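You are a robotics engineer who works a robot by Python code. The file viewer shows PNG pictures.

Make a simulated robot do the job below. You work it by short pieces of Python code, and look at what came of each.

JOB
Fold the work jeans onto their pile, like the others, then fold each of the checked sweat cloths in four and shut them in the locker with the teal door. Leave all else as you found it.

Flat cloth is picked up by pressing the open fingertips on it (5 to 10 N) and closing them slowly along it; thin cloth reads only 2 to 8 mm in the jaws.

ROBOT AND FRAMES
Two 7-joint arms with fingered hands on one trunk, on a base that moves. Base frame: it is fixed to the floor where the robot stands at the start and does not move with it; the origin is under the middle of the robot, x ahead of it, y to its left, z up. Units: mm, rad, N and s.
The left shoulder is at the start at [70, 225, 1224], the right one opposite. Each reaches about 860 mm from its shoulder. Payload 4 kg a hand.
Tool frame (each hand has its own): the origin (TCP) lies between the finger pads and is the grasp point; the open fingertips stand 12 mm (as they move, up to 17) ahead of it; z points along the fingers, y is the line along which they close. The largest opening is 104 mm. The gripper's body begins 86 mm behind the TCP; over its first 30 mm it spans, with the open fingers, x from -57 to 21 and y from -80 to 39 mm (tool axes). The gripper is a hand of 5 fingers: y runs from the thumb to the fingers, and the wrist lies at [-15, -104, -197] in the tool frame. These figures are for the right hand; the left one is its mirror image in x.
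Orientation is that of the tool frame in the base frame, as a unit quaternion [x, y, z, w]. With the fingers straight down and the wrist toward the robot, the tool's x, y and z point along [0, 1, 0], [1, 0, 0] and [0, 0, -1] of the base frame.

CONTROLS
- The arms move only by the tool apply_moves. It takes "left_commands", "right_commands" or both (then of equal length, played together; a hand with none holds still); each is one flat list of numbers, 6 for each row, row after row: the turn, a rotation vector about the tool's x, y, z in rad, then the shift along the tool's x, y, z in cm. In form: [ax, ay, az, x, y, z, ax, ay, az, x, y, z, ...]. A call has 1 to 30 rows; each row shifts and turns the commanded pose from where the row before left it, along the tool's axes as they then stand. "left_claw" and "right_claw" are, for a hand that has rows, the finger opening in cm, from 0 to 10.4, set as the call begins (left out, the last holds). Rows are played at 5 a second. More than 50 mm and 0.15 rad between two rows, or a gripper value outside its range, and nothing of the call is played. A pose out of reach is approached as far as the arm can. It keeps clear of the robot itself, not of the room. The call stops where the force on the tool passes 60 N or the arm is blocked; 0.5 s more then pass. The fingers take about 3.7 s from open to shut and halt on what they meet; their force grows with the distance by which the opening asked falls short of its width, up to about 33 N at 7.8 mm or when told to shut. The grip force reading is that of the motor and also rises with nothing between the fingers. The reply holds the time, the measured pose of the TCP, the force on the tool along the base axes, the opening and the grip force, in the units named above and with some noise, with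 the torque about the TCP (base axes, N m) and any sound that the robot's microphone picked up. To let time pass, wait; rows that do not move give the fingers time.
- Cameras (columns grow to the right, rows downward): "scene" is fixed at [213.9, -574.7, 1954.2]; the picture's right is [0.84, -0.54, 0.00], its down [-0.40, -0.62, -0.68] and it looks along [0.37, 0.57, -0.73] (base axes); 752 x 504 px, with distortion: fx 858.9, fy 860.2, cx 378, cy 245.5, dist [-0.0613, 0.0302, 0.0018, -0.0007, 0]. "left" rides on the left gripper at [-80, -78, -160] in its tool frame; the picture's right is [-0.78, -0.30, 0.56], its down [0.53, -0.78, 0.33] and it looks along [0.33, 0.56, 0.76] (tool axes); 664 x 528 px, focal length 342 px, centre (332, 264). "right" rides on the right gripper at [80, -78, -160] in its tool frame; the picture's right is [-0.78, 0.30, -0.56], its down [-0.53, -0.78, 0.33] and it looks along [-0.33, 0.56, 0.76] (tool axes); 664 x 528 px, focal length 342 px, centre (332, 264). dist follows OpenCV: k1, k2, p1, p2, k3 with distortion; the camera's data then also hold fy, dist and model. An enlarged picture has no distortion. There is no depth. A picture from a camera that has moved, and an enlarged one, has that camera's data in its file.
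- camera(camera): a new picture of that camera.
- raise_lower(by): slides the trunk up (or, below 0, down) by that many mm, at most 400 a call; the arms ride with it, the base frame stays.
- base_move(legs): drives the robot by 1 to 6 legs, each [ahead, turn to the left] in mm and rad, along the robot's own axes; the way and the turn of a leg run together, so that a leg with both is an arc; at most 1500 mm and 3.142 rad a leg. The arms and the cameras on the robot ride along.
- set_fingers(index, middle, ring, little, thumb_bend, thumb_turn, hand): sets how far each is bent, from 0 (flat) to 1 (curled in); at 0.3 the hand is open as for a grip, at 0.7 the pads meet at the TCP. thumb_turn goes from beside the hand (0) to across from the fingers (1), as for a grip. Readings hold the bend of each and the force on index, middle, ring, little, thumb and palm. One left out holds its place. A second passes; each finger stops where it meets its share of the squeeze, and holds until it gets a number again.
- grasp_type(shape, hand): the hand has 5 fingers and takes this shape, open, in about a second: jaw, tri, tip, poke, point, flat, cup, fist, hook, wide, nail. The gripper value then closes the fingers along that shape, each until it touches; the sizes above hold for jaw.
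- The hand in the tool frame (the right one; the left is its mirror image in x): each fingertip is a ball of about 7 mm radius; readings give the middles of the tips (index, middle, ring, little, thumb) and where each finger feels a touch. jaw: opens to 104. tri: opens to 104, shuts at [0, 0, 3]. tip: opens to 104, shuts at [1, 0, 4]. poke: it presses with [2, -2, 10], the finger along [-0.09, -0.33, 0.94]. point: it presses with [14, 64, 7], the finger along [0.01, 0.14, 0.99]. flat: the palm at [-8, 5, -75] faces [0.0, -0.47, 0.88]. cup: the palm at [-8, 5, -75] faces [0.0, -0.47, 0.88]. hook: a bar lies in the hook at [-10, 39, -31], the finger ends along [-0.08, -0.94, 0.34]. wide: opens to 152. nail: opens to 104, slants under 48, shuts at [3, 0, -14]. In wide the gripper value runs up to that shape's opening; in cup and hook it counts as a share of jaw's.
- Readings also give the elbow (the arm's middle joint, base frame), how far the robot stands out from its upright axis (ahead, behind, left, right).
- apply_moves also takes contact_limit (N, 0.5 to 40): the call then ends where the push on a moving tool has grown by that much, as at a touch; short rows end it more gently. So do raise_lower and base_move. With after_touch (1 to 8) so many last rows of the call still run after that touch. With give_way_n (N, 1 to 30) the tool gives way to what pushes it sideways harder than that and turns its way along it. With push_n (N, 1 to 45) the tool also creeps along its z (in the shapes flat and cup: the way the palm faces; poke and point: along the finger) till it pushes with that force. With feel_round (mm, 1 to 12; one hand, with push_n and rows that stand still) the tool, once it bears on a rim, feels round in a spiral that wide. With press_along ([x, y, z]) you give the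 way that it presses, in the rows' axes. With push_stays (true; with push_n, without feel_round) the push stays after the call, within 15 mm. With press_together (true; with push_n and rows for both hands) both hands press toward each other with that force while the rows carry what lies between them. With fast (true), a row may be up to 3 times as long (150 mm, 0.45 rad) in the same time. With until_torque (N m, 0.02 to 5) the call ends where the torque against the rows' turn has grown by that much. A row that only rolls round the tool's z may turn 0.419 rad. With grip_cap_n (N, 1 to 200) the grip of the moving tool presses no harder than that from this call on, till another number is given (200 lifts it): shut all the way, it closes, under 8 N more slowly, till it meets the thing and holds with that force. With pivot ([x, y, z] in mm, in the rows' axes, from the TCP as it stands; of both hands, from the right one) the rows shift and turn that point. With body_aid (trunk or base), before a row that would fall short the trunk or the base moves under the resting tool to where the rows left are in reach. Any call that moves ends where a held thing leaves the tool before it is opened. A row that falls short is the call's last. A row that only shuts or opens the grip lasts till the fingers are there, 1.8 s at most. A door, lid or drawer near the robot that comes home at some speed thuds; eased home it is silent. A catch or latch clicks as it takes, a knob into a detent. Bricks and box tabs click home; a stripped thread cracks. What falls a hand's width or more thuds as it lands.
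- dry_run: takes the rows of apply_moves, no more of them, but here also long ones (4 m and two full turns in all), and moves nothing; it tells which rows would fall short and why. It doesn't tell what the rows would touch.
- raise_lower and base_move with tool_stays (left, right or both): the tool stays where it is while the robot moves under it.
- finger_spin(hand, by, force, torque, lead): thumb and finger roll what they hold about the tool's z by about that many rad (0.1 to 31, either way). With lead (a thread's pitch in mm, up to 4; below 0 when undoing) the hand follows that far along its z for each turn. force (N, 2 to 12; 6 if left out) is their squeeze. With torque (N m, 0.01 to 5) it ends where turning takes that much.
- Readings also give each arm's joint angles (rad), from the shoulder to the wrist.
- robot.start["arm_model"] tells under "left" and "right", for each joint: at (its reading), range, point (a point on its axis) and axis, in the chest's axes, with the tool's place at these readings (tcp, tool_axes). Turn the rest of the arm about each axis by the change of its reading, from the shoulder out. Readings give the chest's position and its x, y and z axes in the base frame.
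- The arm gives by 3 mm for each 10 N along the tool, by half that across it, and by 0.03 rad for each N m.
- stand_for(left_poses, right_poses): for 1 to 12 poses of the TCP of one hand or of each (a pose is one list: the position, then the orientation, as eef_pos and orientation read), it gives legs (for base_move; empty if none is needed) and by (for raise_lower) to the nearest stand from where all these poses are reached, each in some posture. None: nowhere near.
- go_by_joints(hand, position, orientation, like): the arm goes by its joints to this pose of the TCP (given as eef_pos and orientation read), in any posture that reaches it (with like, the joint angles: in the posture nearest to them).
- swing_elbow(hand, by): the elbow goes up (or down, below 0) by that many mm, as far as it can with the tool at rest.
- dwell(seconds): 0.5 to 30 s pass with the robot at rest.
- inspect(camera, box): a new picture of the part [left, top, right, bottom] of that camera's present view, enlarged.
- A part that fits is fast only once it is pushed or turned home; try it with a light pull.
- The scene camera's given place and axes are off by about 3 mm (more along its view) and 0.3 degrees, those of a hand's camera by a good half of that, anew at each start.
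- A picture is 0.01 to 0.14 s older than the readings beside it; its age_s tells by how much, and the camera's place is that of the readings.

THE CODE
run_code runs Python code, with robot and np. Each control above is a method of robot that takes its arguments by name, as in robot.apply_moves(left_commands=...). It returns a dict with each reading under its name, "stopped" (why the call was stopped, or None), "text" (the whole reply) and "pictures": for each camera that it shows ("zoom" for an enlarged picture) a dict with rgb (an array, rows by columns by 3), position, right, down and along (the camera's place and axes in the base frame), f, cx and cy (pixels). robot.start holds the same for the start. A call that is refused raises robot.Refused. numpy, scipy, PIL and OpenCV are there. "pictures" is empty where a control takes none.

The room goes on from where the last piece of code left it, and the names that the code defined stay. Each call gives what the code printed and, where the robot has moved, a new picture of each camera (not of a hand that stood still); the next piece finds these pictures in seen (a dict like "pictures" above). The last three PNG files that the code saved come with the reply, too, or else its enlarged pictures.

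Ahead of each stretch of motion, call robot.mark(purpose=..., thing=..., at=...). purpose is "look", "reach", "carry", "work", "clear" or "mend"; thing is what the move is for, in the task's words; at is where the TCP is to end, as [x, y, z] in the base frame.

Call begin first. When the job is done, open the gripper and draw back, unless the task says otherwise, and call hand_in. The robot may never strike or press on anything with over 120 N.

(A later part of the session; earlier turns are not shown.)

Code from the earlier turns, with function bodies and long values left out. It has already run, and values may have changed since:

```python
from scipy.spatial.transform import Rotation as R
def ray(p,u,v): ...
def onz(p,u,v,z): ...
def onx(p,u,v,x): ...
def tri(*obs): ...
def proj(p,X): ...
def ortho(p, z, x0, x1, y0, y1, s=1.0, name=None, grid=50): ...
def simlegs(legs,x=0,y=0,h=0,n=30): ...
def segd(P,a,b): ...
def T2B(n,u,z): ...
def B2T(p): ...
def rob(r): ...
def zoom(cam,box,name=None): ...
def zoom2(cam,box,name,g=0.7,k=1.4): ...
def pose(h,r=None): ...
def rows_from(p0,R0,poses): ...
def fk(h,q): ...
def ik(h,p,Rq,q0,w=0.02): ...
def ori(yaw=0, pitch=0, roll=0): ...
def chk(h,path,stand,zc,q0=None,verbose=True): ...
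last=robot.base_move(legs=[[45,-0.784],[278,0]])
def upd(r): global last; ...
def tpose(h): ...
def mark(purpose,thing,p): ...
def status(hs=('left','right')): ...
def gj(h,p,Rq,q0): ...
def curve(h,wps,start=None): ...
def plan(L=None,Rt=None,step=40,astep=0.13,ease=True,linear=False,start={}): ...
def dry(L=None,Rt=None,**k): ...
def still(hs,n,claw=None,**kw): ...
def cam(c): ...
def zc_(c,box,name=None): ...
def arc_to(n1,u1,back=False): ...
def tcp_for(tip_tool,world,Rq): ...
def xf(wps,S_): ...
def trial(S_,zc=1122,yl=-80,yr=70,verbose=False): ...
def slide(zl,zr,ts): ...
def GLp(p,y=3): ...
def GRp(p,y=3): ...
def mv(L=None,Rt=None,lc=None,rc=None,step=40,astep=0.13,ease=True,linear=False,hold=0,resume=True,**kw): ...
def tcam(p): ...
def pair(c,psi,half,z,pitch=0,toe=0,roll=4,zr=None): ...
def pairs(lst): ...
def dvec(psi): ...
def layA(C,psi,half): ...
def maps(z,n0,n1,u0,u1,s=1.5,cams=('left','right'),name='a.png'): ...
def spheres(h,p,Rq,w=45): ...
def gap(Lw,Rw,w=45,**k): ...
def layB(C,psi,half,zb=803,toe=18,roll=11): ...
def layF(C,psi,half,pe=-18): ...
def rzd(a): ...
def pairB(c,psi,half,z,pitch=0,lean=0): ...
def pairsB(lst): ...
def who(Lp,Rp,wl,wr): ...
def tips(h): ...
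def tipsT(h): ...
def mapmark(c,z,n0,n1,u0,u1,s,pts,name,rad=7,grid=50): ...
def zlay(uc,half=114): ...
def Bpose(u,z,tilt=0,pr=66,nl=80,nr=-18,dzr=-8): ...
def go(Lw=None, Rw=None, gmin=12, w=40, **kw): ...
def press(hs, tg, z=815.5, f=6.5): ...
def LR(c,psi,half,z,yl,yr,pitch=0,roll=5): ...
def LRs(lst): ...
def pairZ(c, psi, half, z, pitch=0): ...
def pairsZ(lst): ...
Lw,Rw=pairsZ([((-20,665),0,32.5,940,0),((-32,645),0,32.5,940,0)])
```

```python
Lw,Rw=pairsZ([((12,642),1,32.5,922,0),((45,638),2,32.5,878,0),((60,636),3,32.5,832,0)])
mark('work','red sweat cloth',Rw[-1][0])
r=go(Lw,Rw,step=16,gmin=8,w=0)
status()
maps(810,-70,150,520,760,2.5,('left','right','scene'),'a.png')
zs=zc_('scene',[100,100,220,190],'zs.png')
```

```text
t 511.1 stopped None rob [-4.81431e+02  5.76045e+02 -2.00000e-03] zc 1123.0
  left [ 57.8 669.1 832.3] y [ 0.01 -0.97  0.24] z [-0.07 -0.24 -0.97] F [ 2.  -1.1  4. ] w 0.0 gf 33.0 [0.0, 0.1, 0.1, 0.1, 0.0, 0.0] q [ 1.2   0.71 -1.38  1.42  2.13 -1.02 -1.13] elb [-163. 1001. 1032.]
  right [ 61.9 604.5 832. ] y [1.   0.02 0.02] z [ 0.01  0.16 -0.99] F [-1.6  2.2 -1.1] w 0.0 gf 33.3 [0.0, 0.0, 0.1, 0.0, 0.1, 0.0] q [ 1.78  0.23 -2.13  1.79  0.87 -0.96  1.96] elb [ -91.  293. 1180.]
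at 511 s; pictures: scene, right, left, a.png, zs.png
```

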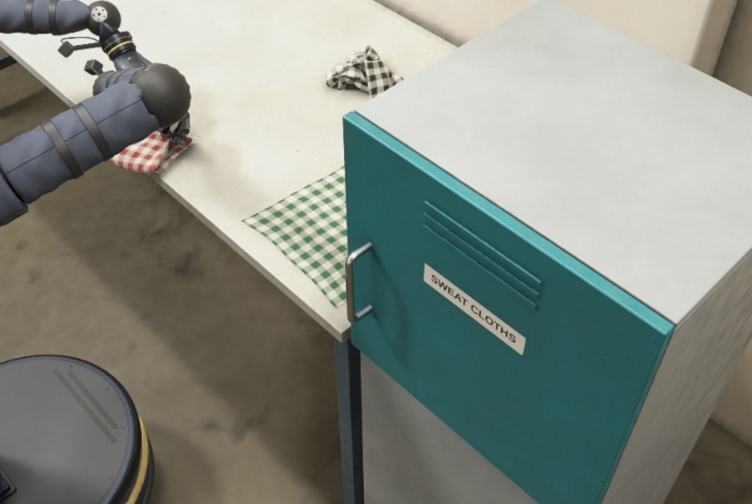

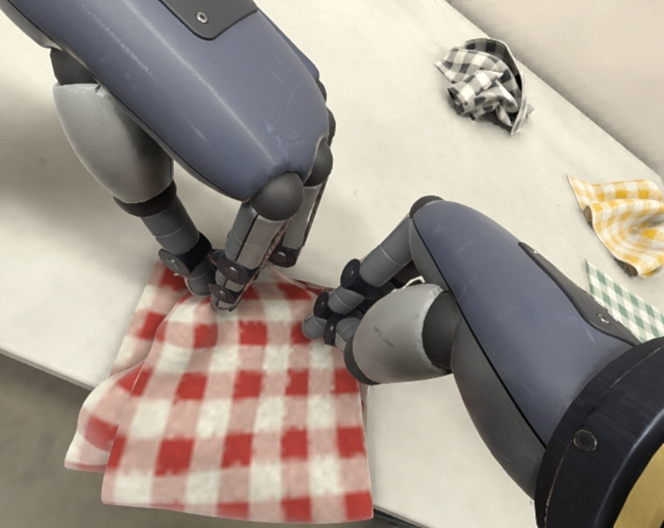

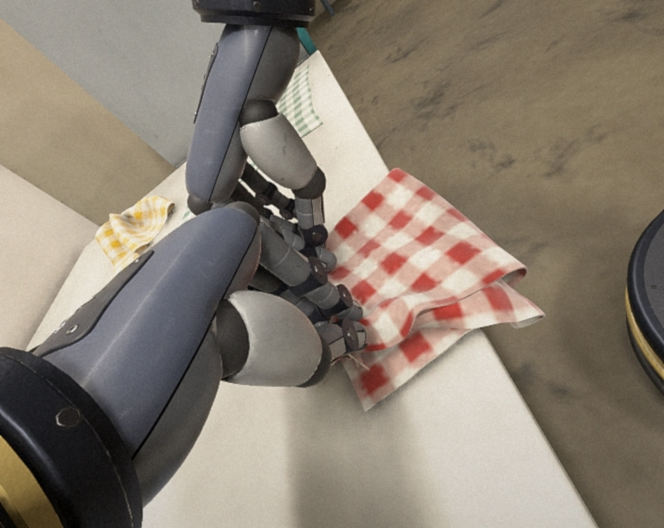

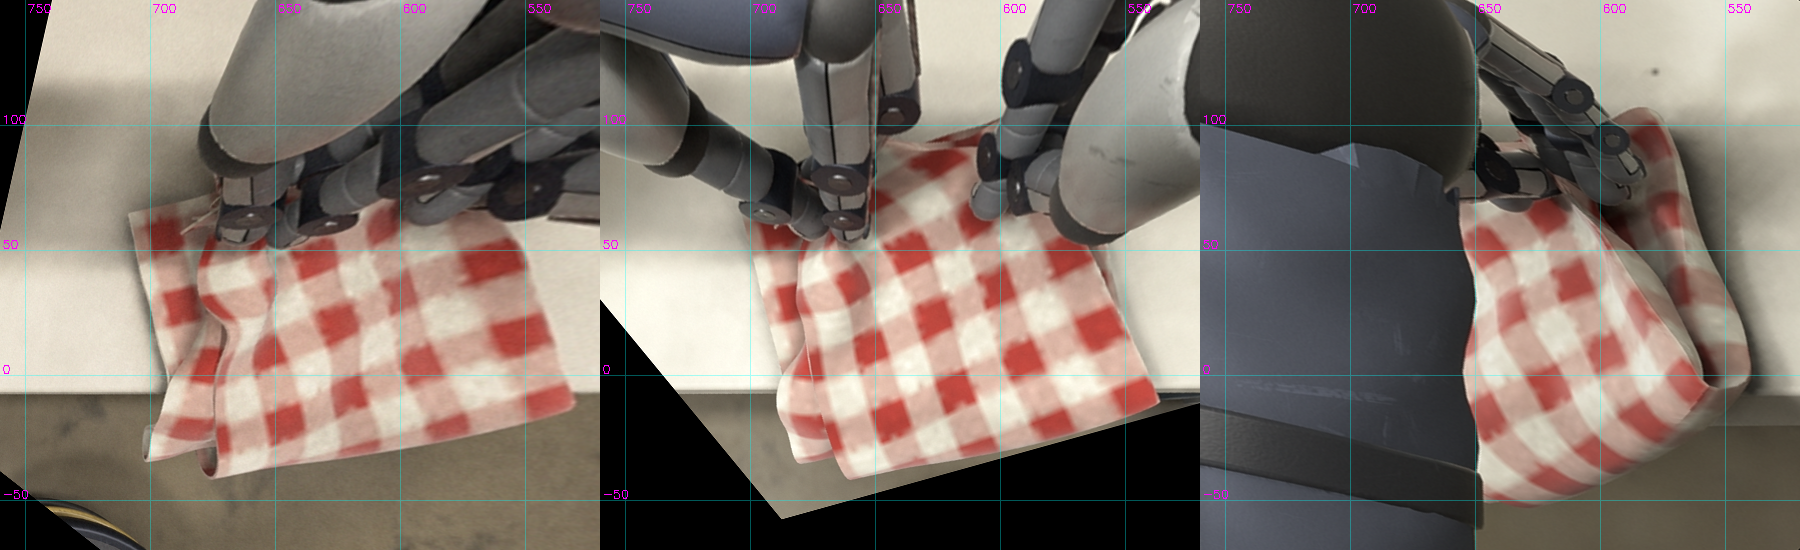

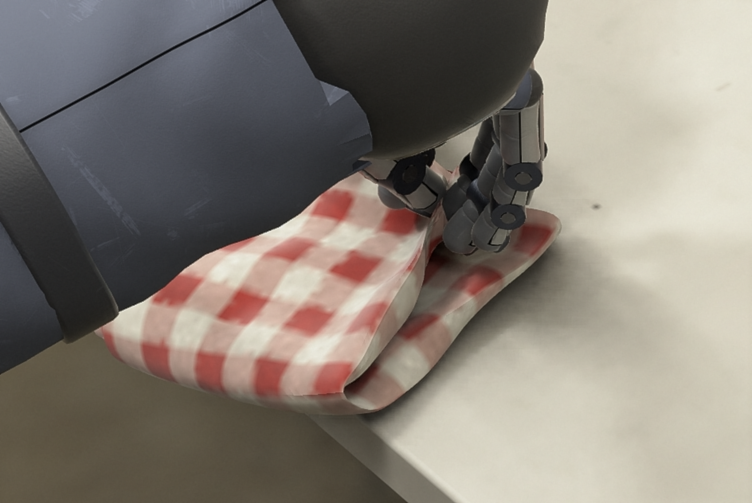

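```python
pl,Rl=tpose('left');pr,Rr_=tpose('right')
mark('clear','red sweat cloth',(75,560,920))
r=go([((60,673,826),Rl)],[((66,603,828),Rr_)],step=4,gmin=6,w=0)
r=go([((61,684,826),Rl)],[((70,602,828),Rr_)],lc=22,rc=22,step=2.5,hold=3,gmin=2,w=22)
r=go([((62,692,870),Rl),((70,740,925),ori(-60,10,-4))],[((72,596,872),Rr_),((70,520,925),ori(8,2,6))],step=22,gmin=2,w=22)
status()
maps(812,-70,150,520,760,2.5,('left','right','scene'),'a.png')
zs=zc_('scene',[100,100,220,190],'zs.png')
```

```text
t 516.0 stopped None rob [-4.81431e+02  5.76045e+02 -2.00000e-03] zc 1123.6
  left [ 69.4 739.7 925.5] y [ 0.49 -0.85  0.17] z [ 0.03 -0.19 -0.98] F [ 1.  -2.  -0.3] w 22.0 gf 0.1 [0.1, 0.0, 0.0, 0.0, 0.0, 0.0] q [ 1.43  1.   -1.46  1.75  1.87 -0.83 -0.43] elb [-216. 1068. 1099.]
  right [ 70.1 519.8 925. ] y [0.99 0.14 0.04] z [ 0.02  0.11 -0.99] F [-0.4  2.  -1.6] w 21.8 gf 0.1 [0.1, 0.1, 0.0, 0.1, 0.0, 0.0] q [ 2.04  0.5  -2.16  1.95  1.07 -0.86  1.6 ] elb [-140.  208. 1247.]
at 516 s; pictures: scene, right, left, a.png, zs.png
```

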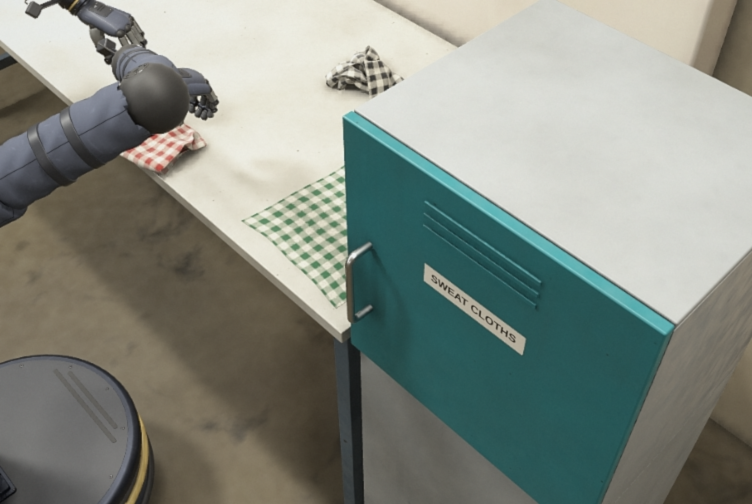

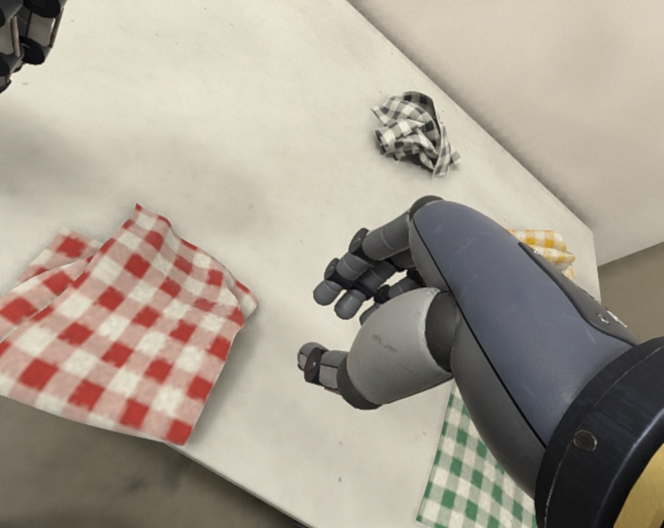

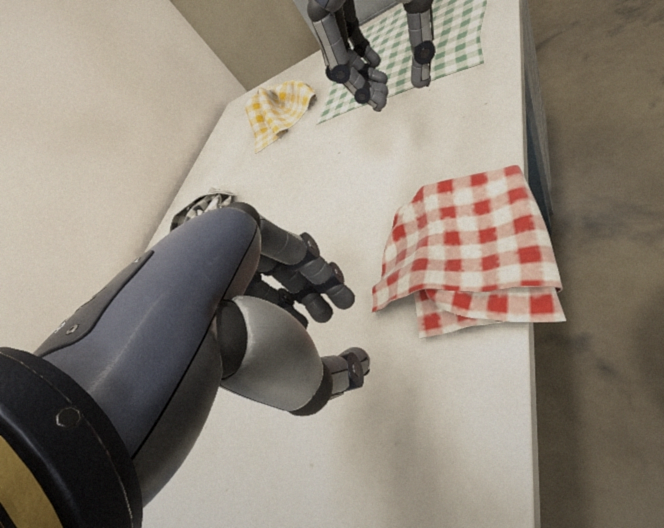

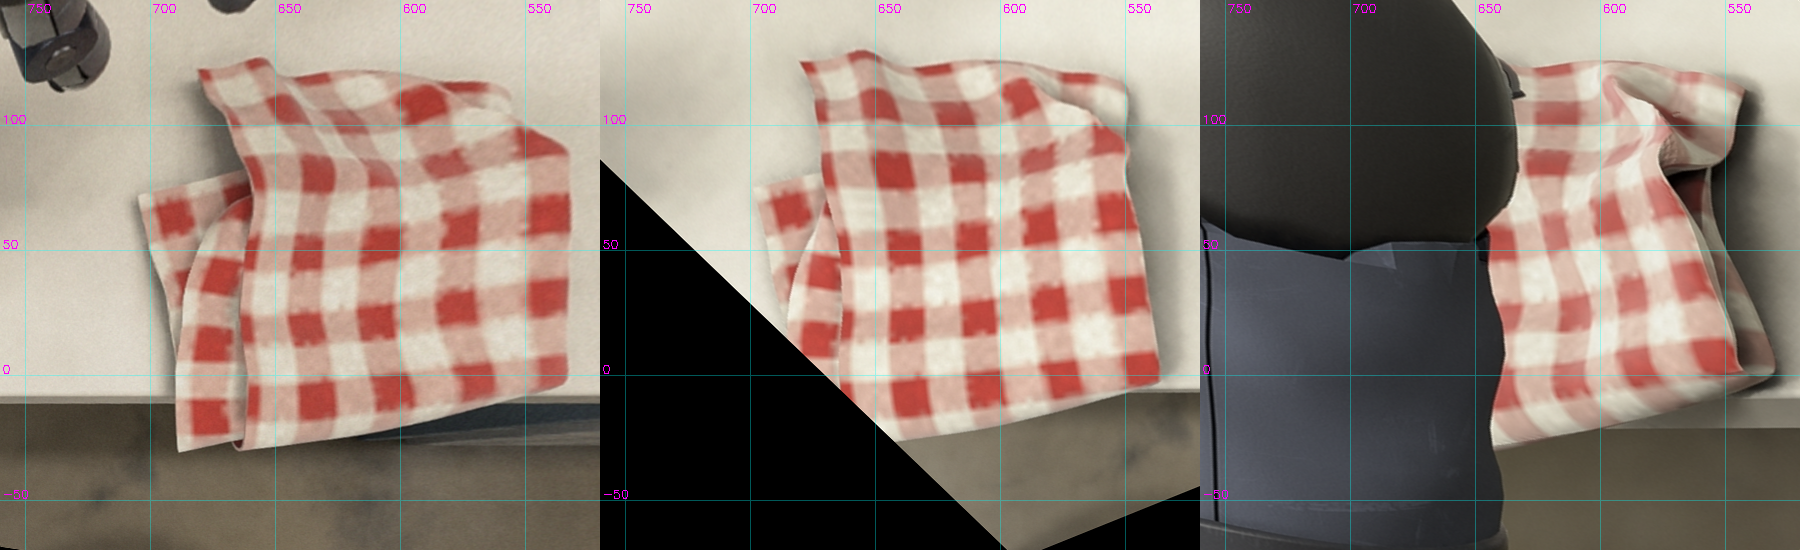

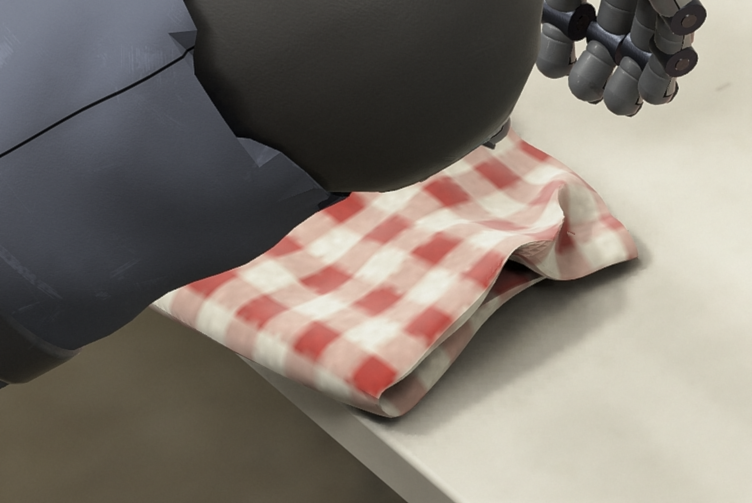

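```python
zl=zc_('left',[360,150,580,350],'zl.png');zr=zc_('right',[0,190,280,450],'zr.png')
```

```text
at 516 s; pictures: zl.png, zr.png
```

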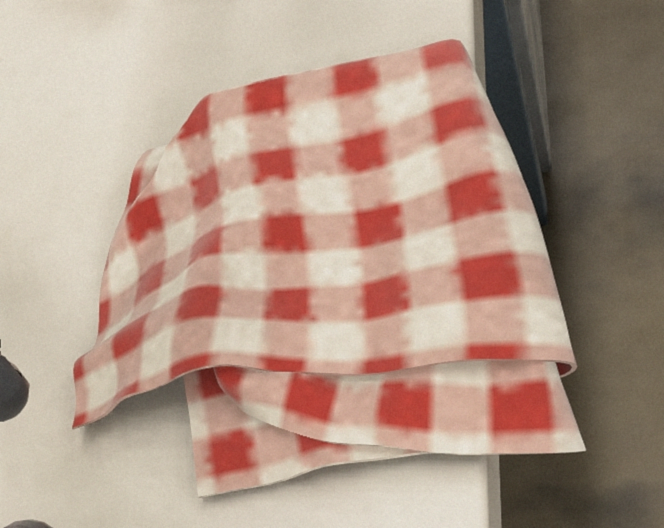

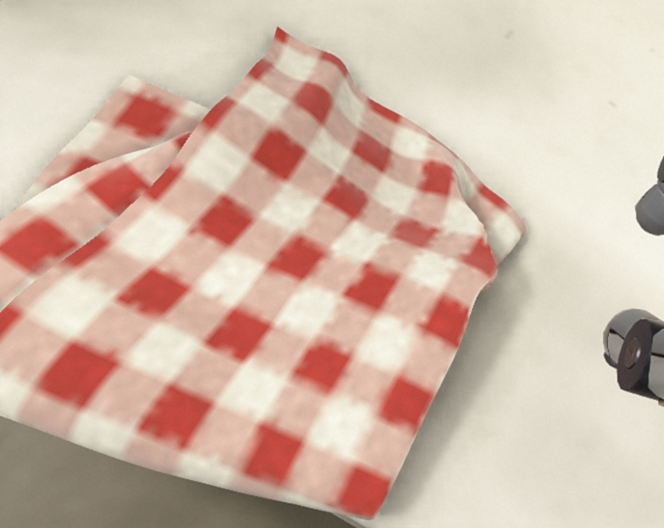

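```python
def boxd(P,lo,hi):
    return np.linalg.norm(np.maximum(np.maximum(np.array(lo)-P,P-np.array(hi)),0),axis=1)
OBST=[([-8,-505,0],[480,-18,1272]),([-55,-82,915],[-5,-58,1077])]
def armpts(h,q,stand,zc,p,Rq,w=40):
    Rs=R.from_euler('z',stand[2]);P=Rs.apply(fk(h,q)[2])+[stand[0],stand[1],zc]
    t=np.linspace(0,1,7)[:,None]
    pts=np.vstack([P[1]+(P[3]-P[1])*t,P[3]+(P[5]-P[3])*t]);rad=np.r_[np.full(7,58),np.linspace(58,48,7)]
    S,rs=spheres(h,np.array(p,float),Rq,w)
    return np.vstack([pts,S]),np.r_[rad,rs],P[3]
def clr(h,path,stand=None,zc=None,q0=None,obst=None,verbose=True,w=40):
    stand=rob(last) if stand is None else stand;zc=last['chest position'][2] if zc is None else zc
    q=np.array(q0 if q0 is not None else last[h+'_joint angles']);Rs=R.from_euler('z',stand[2]);m=1e9
    for p,Rq in path:
        q,e,er=ik(h,Rs.inv().apply(np.array(p,float)-[stand[0],stand[1],zc]),Rs.inv()*Rq,q)
        X,ra,el=armpts(h,q,stand,zc,p,Rq,w)
        d=min((boxd(X,*b)-ra).min() for b in (obst or OBST));m=min(m,d)
        if verbose: print(np.round(p),round(e,1),round(er,2),q.round(2),'elb',el.round(),'clear',round(d))
    return m
S2=(-480,380,0)
print('left');clr('left',[((100,450,900),ori(-20,2,-4)),((180,297,813),ori(-12,1,-4)),((180,480,822),ori(-8,1,-4)),((-70,480,930),ori(-8,1,-5)),((85,480,828),ori(-8,-15,-5)),((70,370,813),ori(-85,1,-4)),((70,480,828),ori(-85,25,-4))],S2)
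print('right');clr('right',[((100,300,900),ori(8,2,4)),((180,255,813),ori(8,1,4)),((-70,255,930),ori(8,1,5)),((85,255,828),ori(8,-15,5)),((-50,330,830),ori(0,45,0)),((-18,370,800),ori(0,66,0)),((-18,480,820),ori(0,66,0)),((-18,610,805),ori(15,62,0))],S2)
for legs in ([[-260,0.7],[0,-1.4],[260,0.7]],[[-230,0.75],[0,-1.5],[230,0.75]]):
    print(simlegs(legs,*rob(last))[-1].round(2))
```

```text
left
[100 450 900] 0.0 0.0 [ 1.37  0.65 -1.41  1.81  0.96 -1.13  0.91] elb [-140.  789. 1073.] clear 410
[180 297 813] 0.0 0.0 [ 1.3   0.06 -1.5   1.1   0.79 -1.03  1.02] elb [ -92.  604. 1035.] clear 242
[180 480 822] 0.0 0.0 [ 1.29  0.53 -1.47  1.45  0.85 -1.01  0.95] elb [-127.  756. 1043.] clear 418
[-70 480 930] 0.0 0.0 [ 1.39  0.83 -1.39  2.47  0.88 -1.55  1.48] elb [-176.  835. 1085.] clear 449
[ 85 480 828] 0.0 0.0 [ 1.28  0.6  -1.41  1.65  1.07 -1.28  0.97] elb [-137.  774. 1046.] clear 414
[ 70 370 813] 0.0 0.0 [ 1.1   0.36 -1.17  1.33  1.54 -1.17 -0.67] elb [-126.  703.  987.] clear 329
[ 70 480 828] 0.0 0.0 [ 0.82  0.62 -0.81  1.36  1.93 -1.18 -1.16] elb [-200.  786.  945.] clear 460
right
[100 300 900] 0.0 0.0 [ 1.99  0.5  -2.2   1.85  1.05 -0.8   1.53] elb [-134.   10. 1232.] clear 69
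[180 255 813] 0.0 0.0 [ 1.77  0.45 -2.27  1.46  1.11 -0.56  1.3 ] elb [-110.   25. 1170.] clear 46
[-70 255 930] 0.8 0.0 [ 2.14  0.83 -2.18  2.48  0.95 -1.07  1.73] elb [-206.  -77. 1242.] clear 135
[ 85 255 828] 0.0 0.0 [ 1.77  0.58 -2.1   1.66  1.39 -0.86  1.08] elb [-129.  -12. 1170.] clear 46
[-50 330 830] 0.1 0.0 [ 1.06  0.42 -2.05  2.24 -0.57 -1.98  1.83] elb [-145.   36.  966.] clear 72
[-18 370 800] 0.0 0.0 [ 0.93  0.25 -2.12  1.8  -0.93 -1.98  1.92] elb [-158.   88.  921.] clear 121
[-18 480 820] 0.0 0.0 [ 0.89 -0.04 -2.02  1.59 -0.85 -1.95  1.81] elb [-159.  185.  911.] clear 195
[-18 610 805] 0.0 0.0 [ 0.89 -0.25 -2.    1.32 -0.77 -1.62  1.9 ] elb [-171.  254.  918.] clear 259
[-481.78  401.35   -0.  ]
[-481.76  411.48   -0.  ]
at 516 s; pictures: none, as the robot has not moved
```

```python
mark('reach','green sweat cloth',(70,550,925))
r=upd(robot.base_move(legs=[[-280,0.7],[0,-1.4],[280,0.7]]))
status()
maps(804,0,370,20,380,1.9,('left','right','scene'),'a.png')
```

```text
t 524.0 stopped None rob [-4.76039e+02  3.84191e+02 -5.00000e-03] zc 1123.6
  left [ 75.1 547.7 925.2] y [ 0.49 -0.85  0.17] z [ 0.03 -0.18 -0.98] F [ 1.3  0.  -1.5] w 22.0 gf 0.0 [0.1, 0.0, 0.0, 0.0, 0.1, 0.0] q [ 1.43  1.   -1.45  1.76  1.86 -0.83 -0.41] elb [-209.  877. 1099.]
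  right [ 75.  327.6 924.8] y [0.99 0.14 0.04] z [ 0.03  0.11 -0.99] F [-0.4  0.3 -0.9] w 21.8 gf 0.1 [0.0, 0.1, 0.0, 0.0, 0.0, 0.1] q [ 2.03  0.5  -2.15  1.95  1.06 -0.86  1.6 ] elb [-138.   15. 1246.]
at 524 s; pictures: scene, right, left
```

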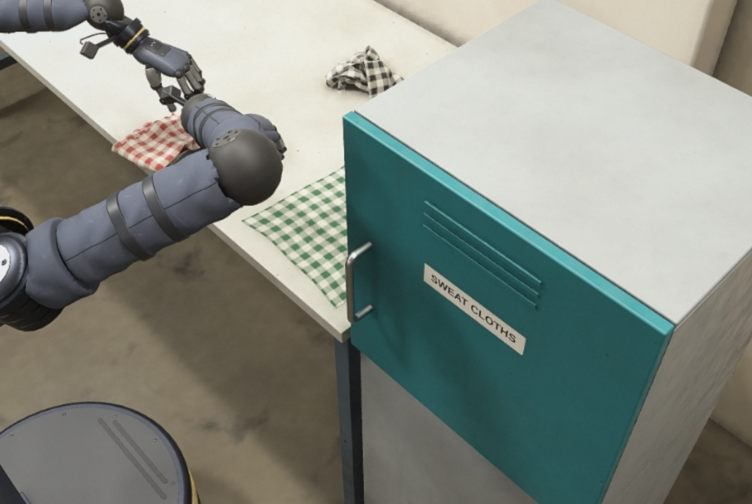

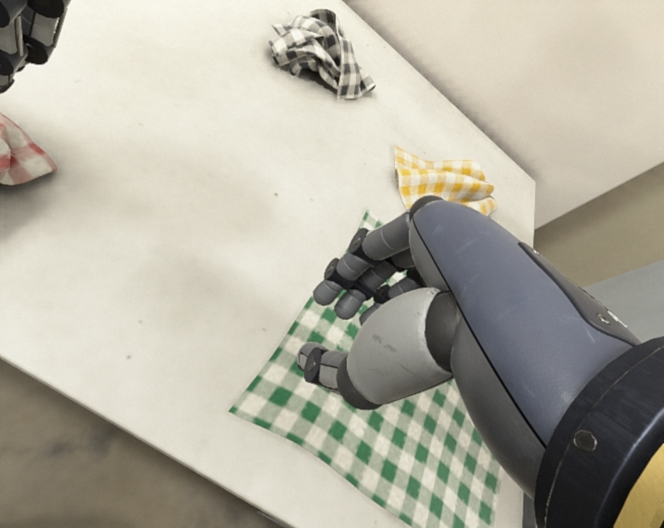

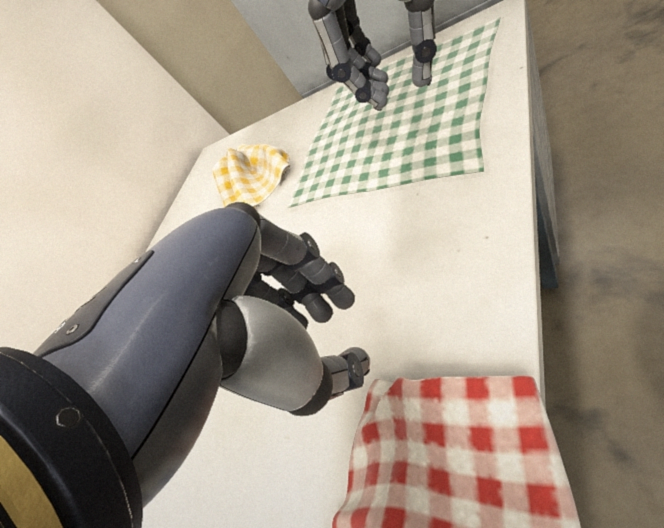

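```python
pl_=cam('left');pr_=cam('right');ps_=cam('scene')
print('NL',onz(pl_,484,171,804).round(1),onz(pr_,229,411,804).round(1),onz(ps_,242,221,804).round(1))
print('FL',onz(pl_,289,206,804).round(1),onz(pr_,366,210,804).round(1))
print('NR',onz(pl_,500,19,804).round(1))
maps(804,0,370,20,380,1.9,('left','right'),'g1.png')
```

```text
NL [ 34.1 332.8 804. ] [ 37. 328. 804.] [ 39.3 327.2 804. ]
FL [313.2 310.8 804. ] [317.4 311.9 804. ]
NR [ 22.1  60.5 804. ]
at 524 s; pictures: g1.png
```

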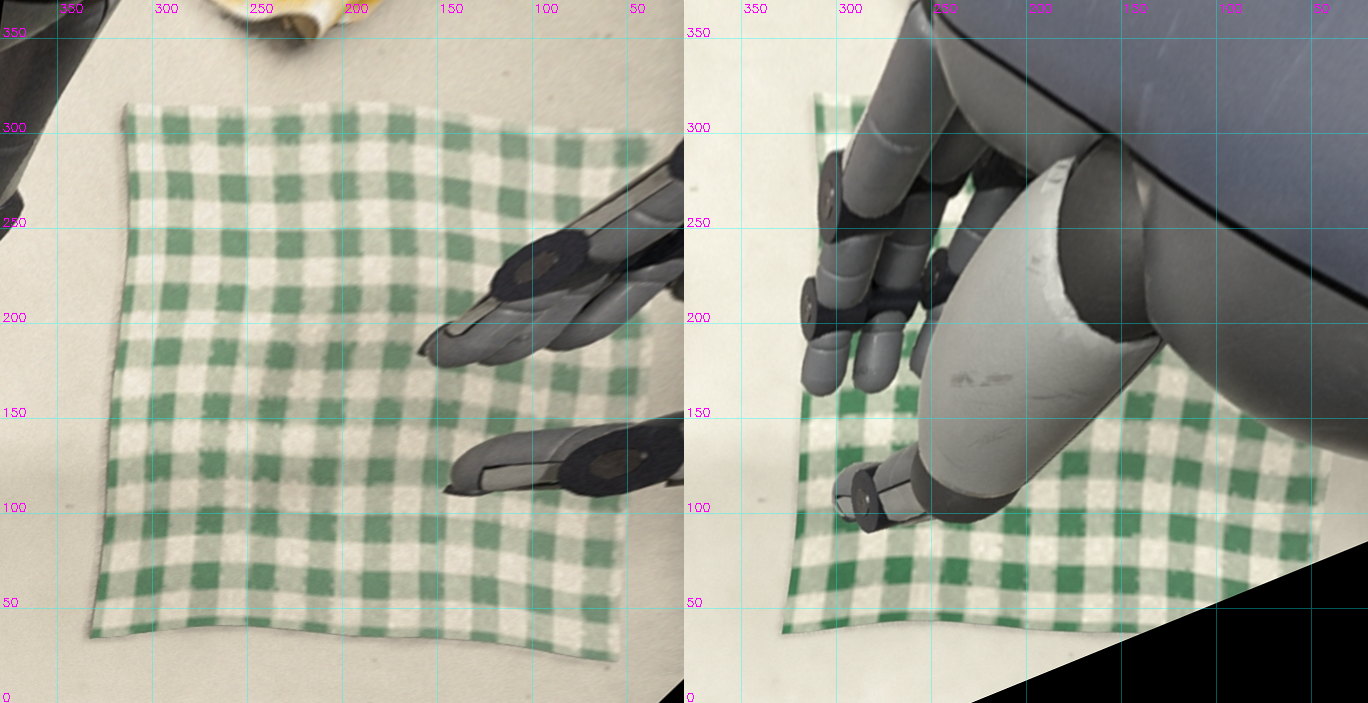

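```python
RLg=ori(-8,1,-4);pL=(178,295)
Lw=[((140,420,890),ori(-30,4,-4)),((*pL,840),RLg)]
Rw=[((40,235,935),ori(10,2,6)),((10,150,940),ori(10,2,6))]
print(clr('right',Rw,verbose=False))
mark('reach','green sweat cloth',(*pL,813))
r=go(Lw,Rw,lc=42,rc=42,step=32)
r=press(['left'],{'left':(pL,RLg)})
z0=zc_('left',[230,230,480,440],'z0.png')
r=still(['left'],9,claw=0,push_n=6.5)
z1=zc_('left',[230,230,480,440],'z1.png')
Lw=[((177,305,823),RLg),((172,400,824),RLg),((168,480,824),RLg)]
Rw=[((15,152,938),ori(10,2,6)),((70,200,915),ori(9,2,5)),((140,245,885),ori(8,1,4))]
print(clr('right',Rw,verbose=False))
mark('carry','green sweat cloth',Lw[-1][0])
r=go(Lw,Rw,step=24)
status()
maps(804,0,350,190,540,1.9,('left','right'),'g1.png')
```

```text
86.16517649333821
44.519963369220186
t 534.8 stopped None rob [-4.76137e+02  3.84210e+02 -5.00000e-03] zc 1123.6
  left [167.6 479.9 819.2] y [ 0.99 -0.14  0.02] z [ 0.01 -0.07 -1.  ] F [ 2.2 -3.   1.2] w 0.0 gf 33.1 [0.0, 0.1, 0.0, 0.1, 0.1, 0.0] q [ 1.42  0.56 -1.69  1.53  0.89 -0.94  1.12] elb [-117.  767. 1078.]
  right [140.5 244.5 884.1] y [0.99 0.14 0.01] z [ 0.    0.07 -1.  ] F [-0.7  1.3 -1. ] w 41.0 gf 0.1 [0.0, 0.1, 0.1, 0.0, 0.1, 0.0] q [ 1.83  0.65 -2.07  1.71  1.12 -0.79  1.2 ] elb [-143.  -28. 1184.]
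at 535 s; pictures: scene, right, left, z0.png, z1.png, g1.png
```

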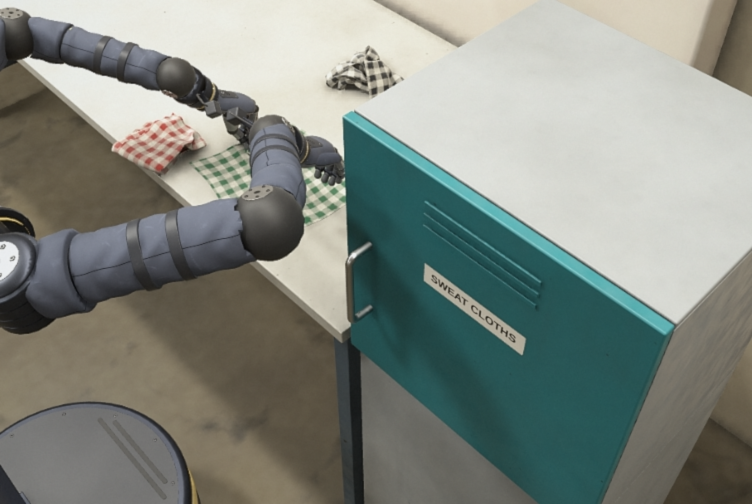

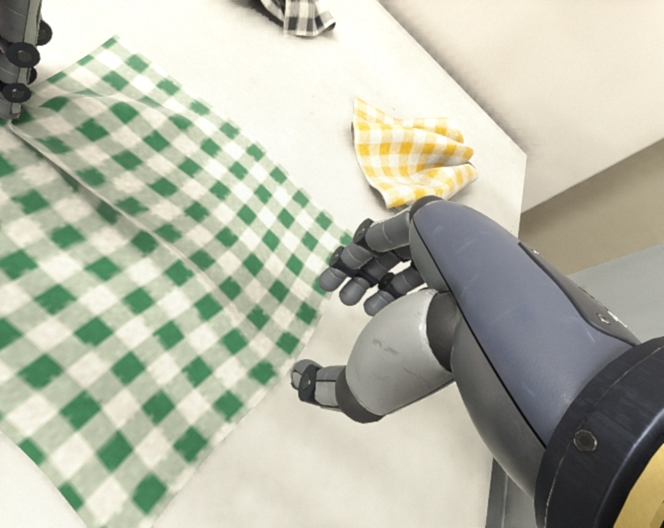

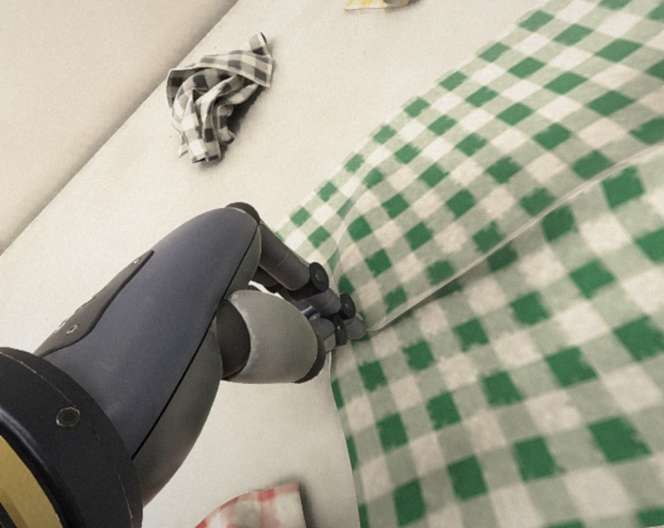

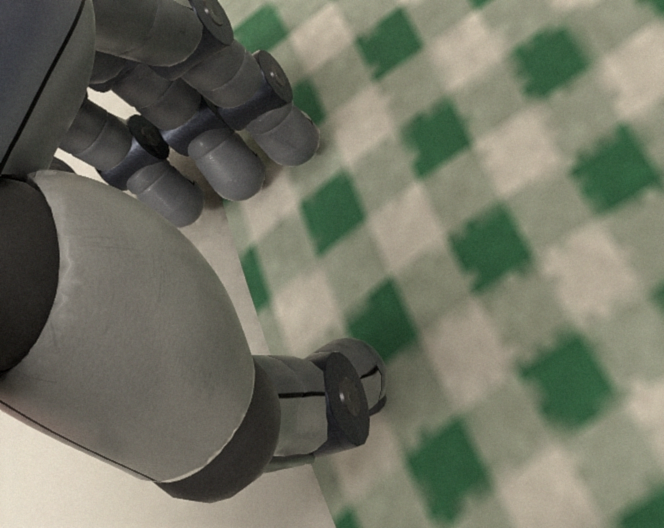

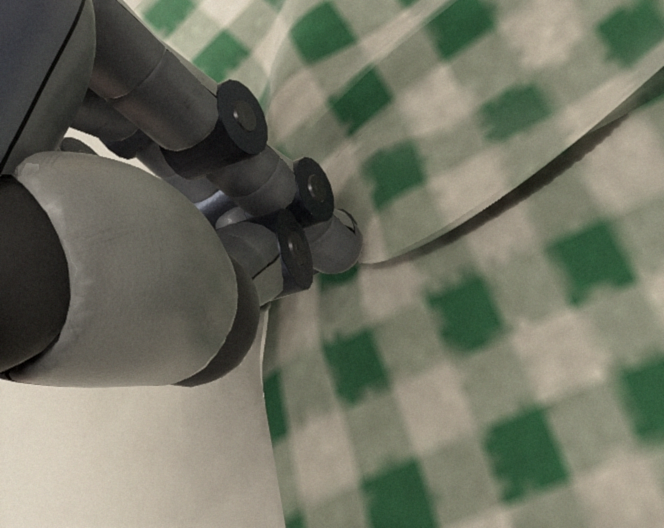

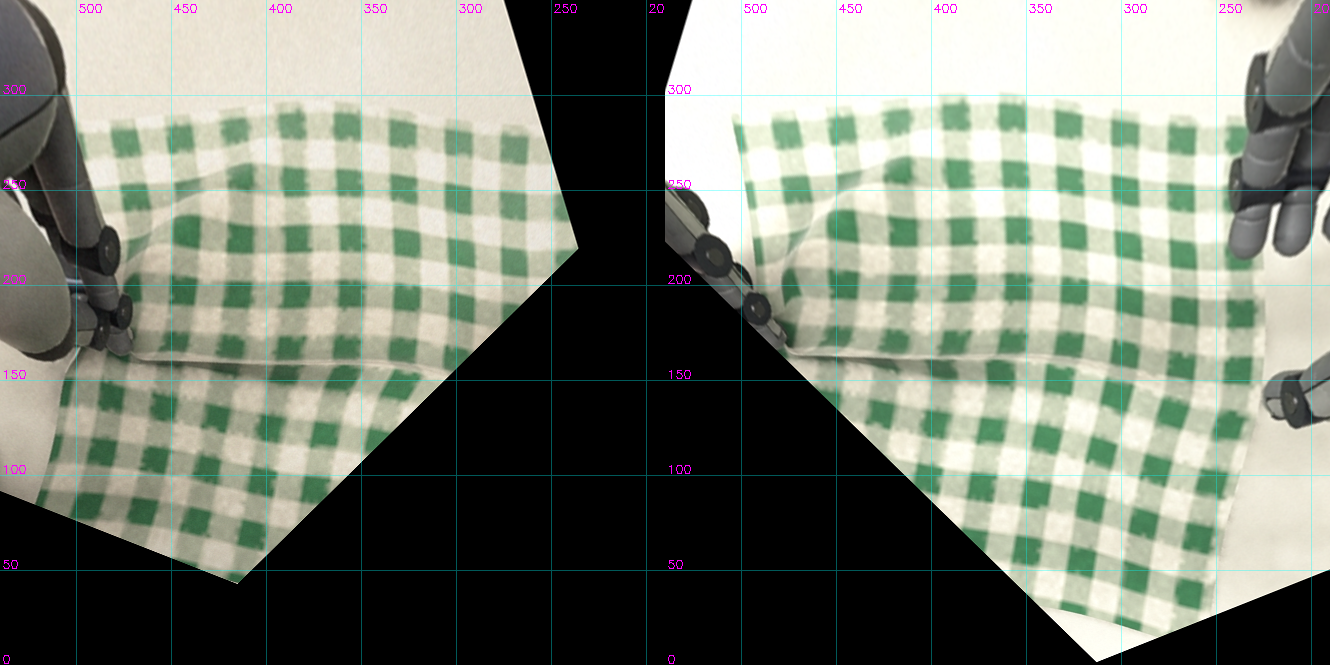

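```python
RRg=ori(4,1,4);pR=(150,249)
print(clr('right',[((*pR,813),RRg)],verbose=False))
mark('reach','green sweat cloth',(*pR,813))
r=go(None,[((*pR,838),RRg)],step=20)
r=press(['right'],{'right':(pR,RRg)})
z0=zc_('right',[200,230,450,440],'z0.png')
r=still(['right'],9,claw=0,push_n=6.5)
Lw,Rw=pairs([((150,366),-3,114,870,1,7,4),((90,372),0,113,962,2,7,4),((-62,380),0,113,962,0,7,4)])
mark('work','green sweat cloth',Rw[-1][0])
r=go(Lw,Rw,step=26,w=0)
status()
zl=zc_('left',[310,200,600,440],'zl.png');zs=zc_('scene',[90,110,290,270],'zs.png')
```

```text
42.381021599444175
t 545.1 stopped None rob [-4.76039e+02  3.84191e+02 -5.00000e-03] zc 1123.8
  left [-61.1 494.4 962.2] y [ 0.99 -0.12 -0.  ] z [-0.01 -0.07 -1.  ] F [ 2.6 -1.8  1.4] w 0.0 gf 32.8 [0.1, 0.1, 0.0, 0.1, 0.1, 0.1] q [ 1.69  0.86 -1.55  2.44  1.07 -1.46  1.52] elb [-174.  847. 1152.]
  right [-62.3 265.9 957.9] y [ 0.99  0.12 -0.  ] z [-0.01  0.07 -1.  ] F [-0.5  1.9 -1.5] w 0.0 gf 32.8 [0.0, 0.2, 0.1, 0.0, 0.0, 0.0] q [ 2.08  0.84 -1.98  2.45  1.1  -1.19  1.63] elb [-202.  -73. 1232.]
at 546 s; pictures: scene, right, left, z0.png, zl.png, zs.png
```

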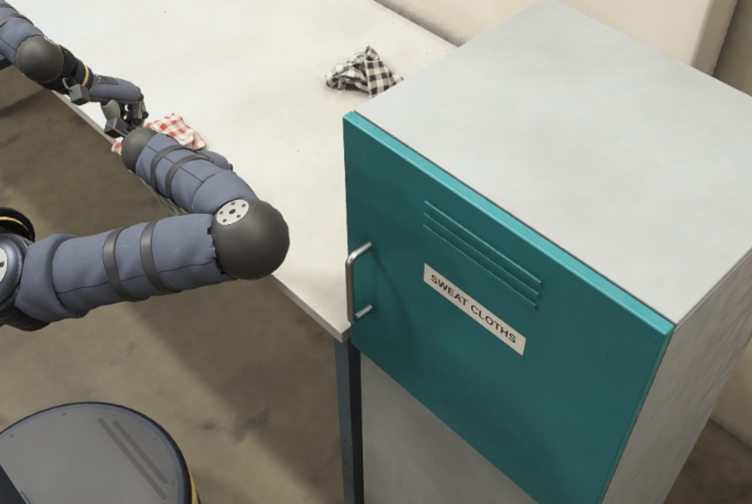

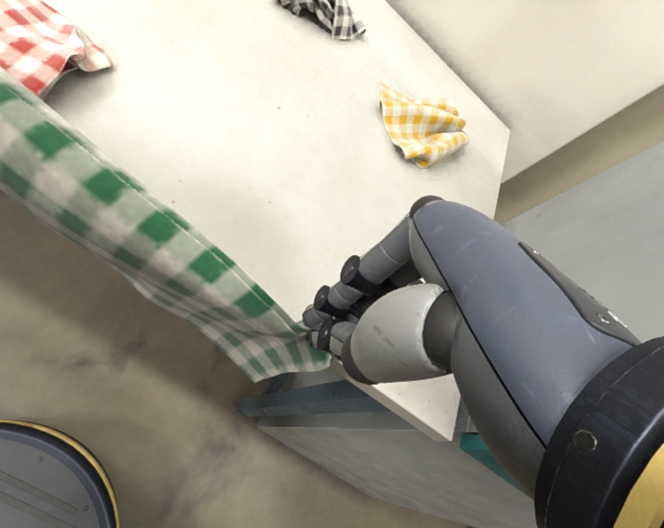

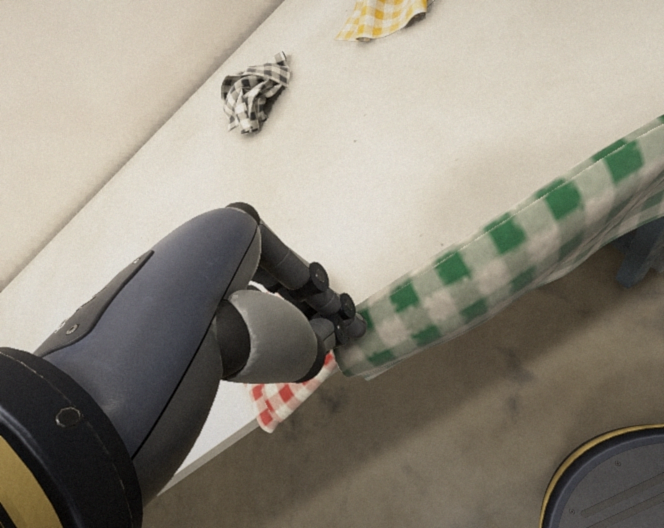

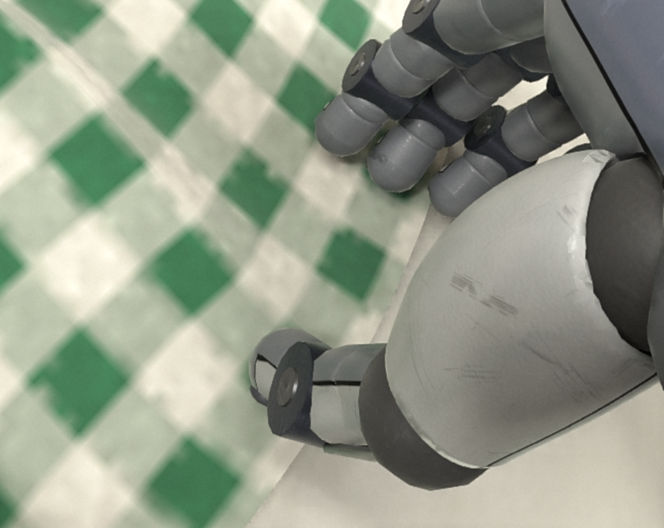

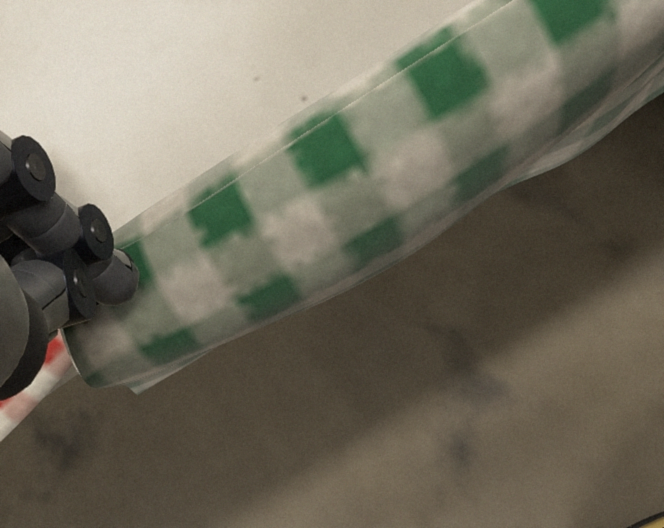

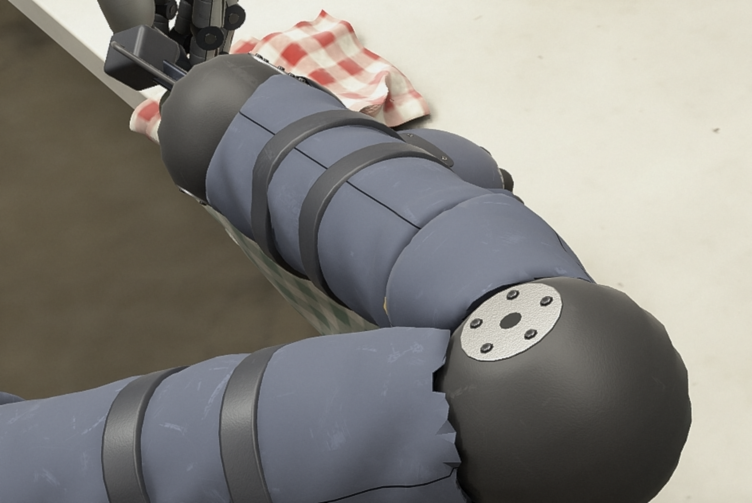

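```python
UC=372
Lw,Rw=pairs([((-70,UC+4),0,113,912,-12,7,4),((-20,UC),0,113,892,-12,7,4),((36,UC),0,113,866,-14,7,4),((68,UC),0,113,828,-16,7,4)])
print(clr('right',Rw,verbose=False))
mark('work','green sweat cloth',Rw[-1][0])
r=go(Lw,Rw,step=17,w=0)
status()
maps(803,-80,130,200,540,2.0,('left','right','scene'),'g1.png')
```

```text
48.430364754195544
t 549.2 stopped None rob [-4.76039e+02  3.84191e+02 -5.00000e-03] zc 1123.7
  left [ 68.6 484.2 828.2] y [ 0.95 -0.12 -0.27] z [-0.28 -0.03 -0.96] F [-0.  -2.8  1.5] w 0.0 gf 33.0 [0.0, 0.0, 0.0, 0.0, 0.0, 0.0] q [ 1.47  0.62 -1.68  1.73  1.17 -1.18  1.11] elb [-125.  786. 1095.]
  right [ 67.3 259.  827.6] y [ 0.95  0.12 -0.28] z [-0.29  0.04 -0.96] F [0.8 1.9 0.3] w 0.0 gf 32.8 [0.0, 0.0, 0.0, 0.1, 0.0, 0.1] q [ 1.76  0.61 -2.07  1.73  1.35 -0.92  1.14] elb [-131.  -14. 1166.]
at 549 s; pictures: scene, right, left
```

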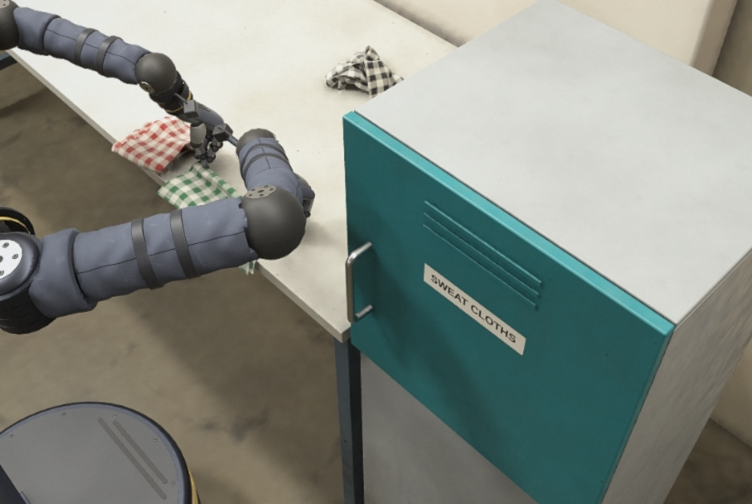

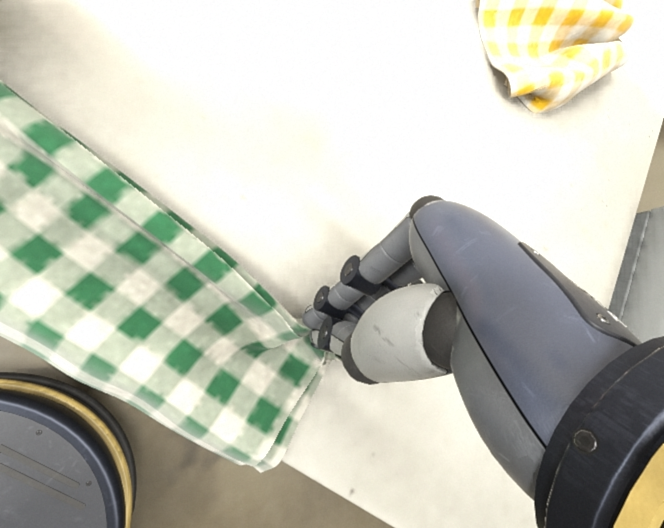

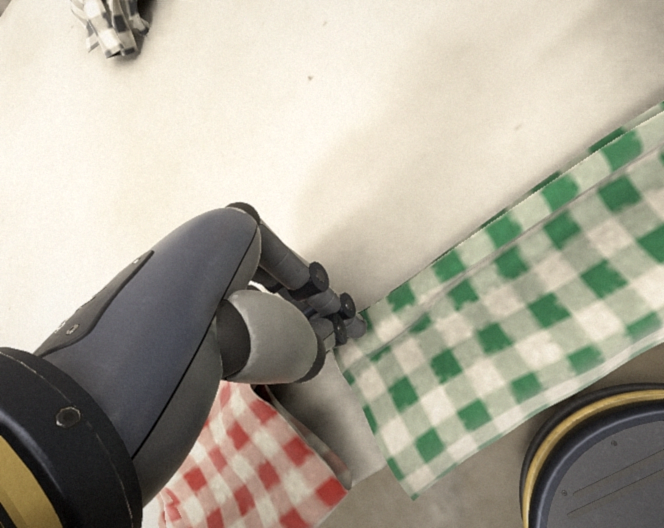

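```python
maps(803,-70,110,210,530,2.2,('left','right'),'g2.png')
zs=zc_('scene',[150,150,240,230],'zs.png');zr=zc_('right',[150,340,340,490],'zr.png')
```

```text
at 549 s; pictures: g2.png, zs.png, zr.png
```

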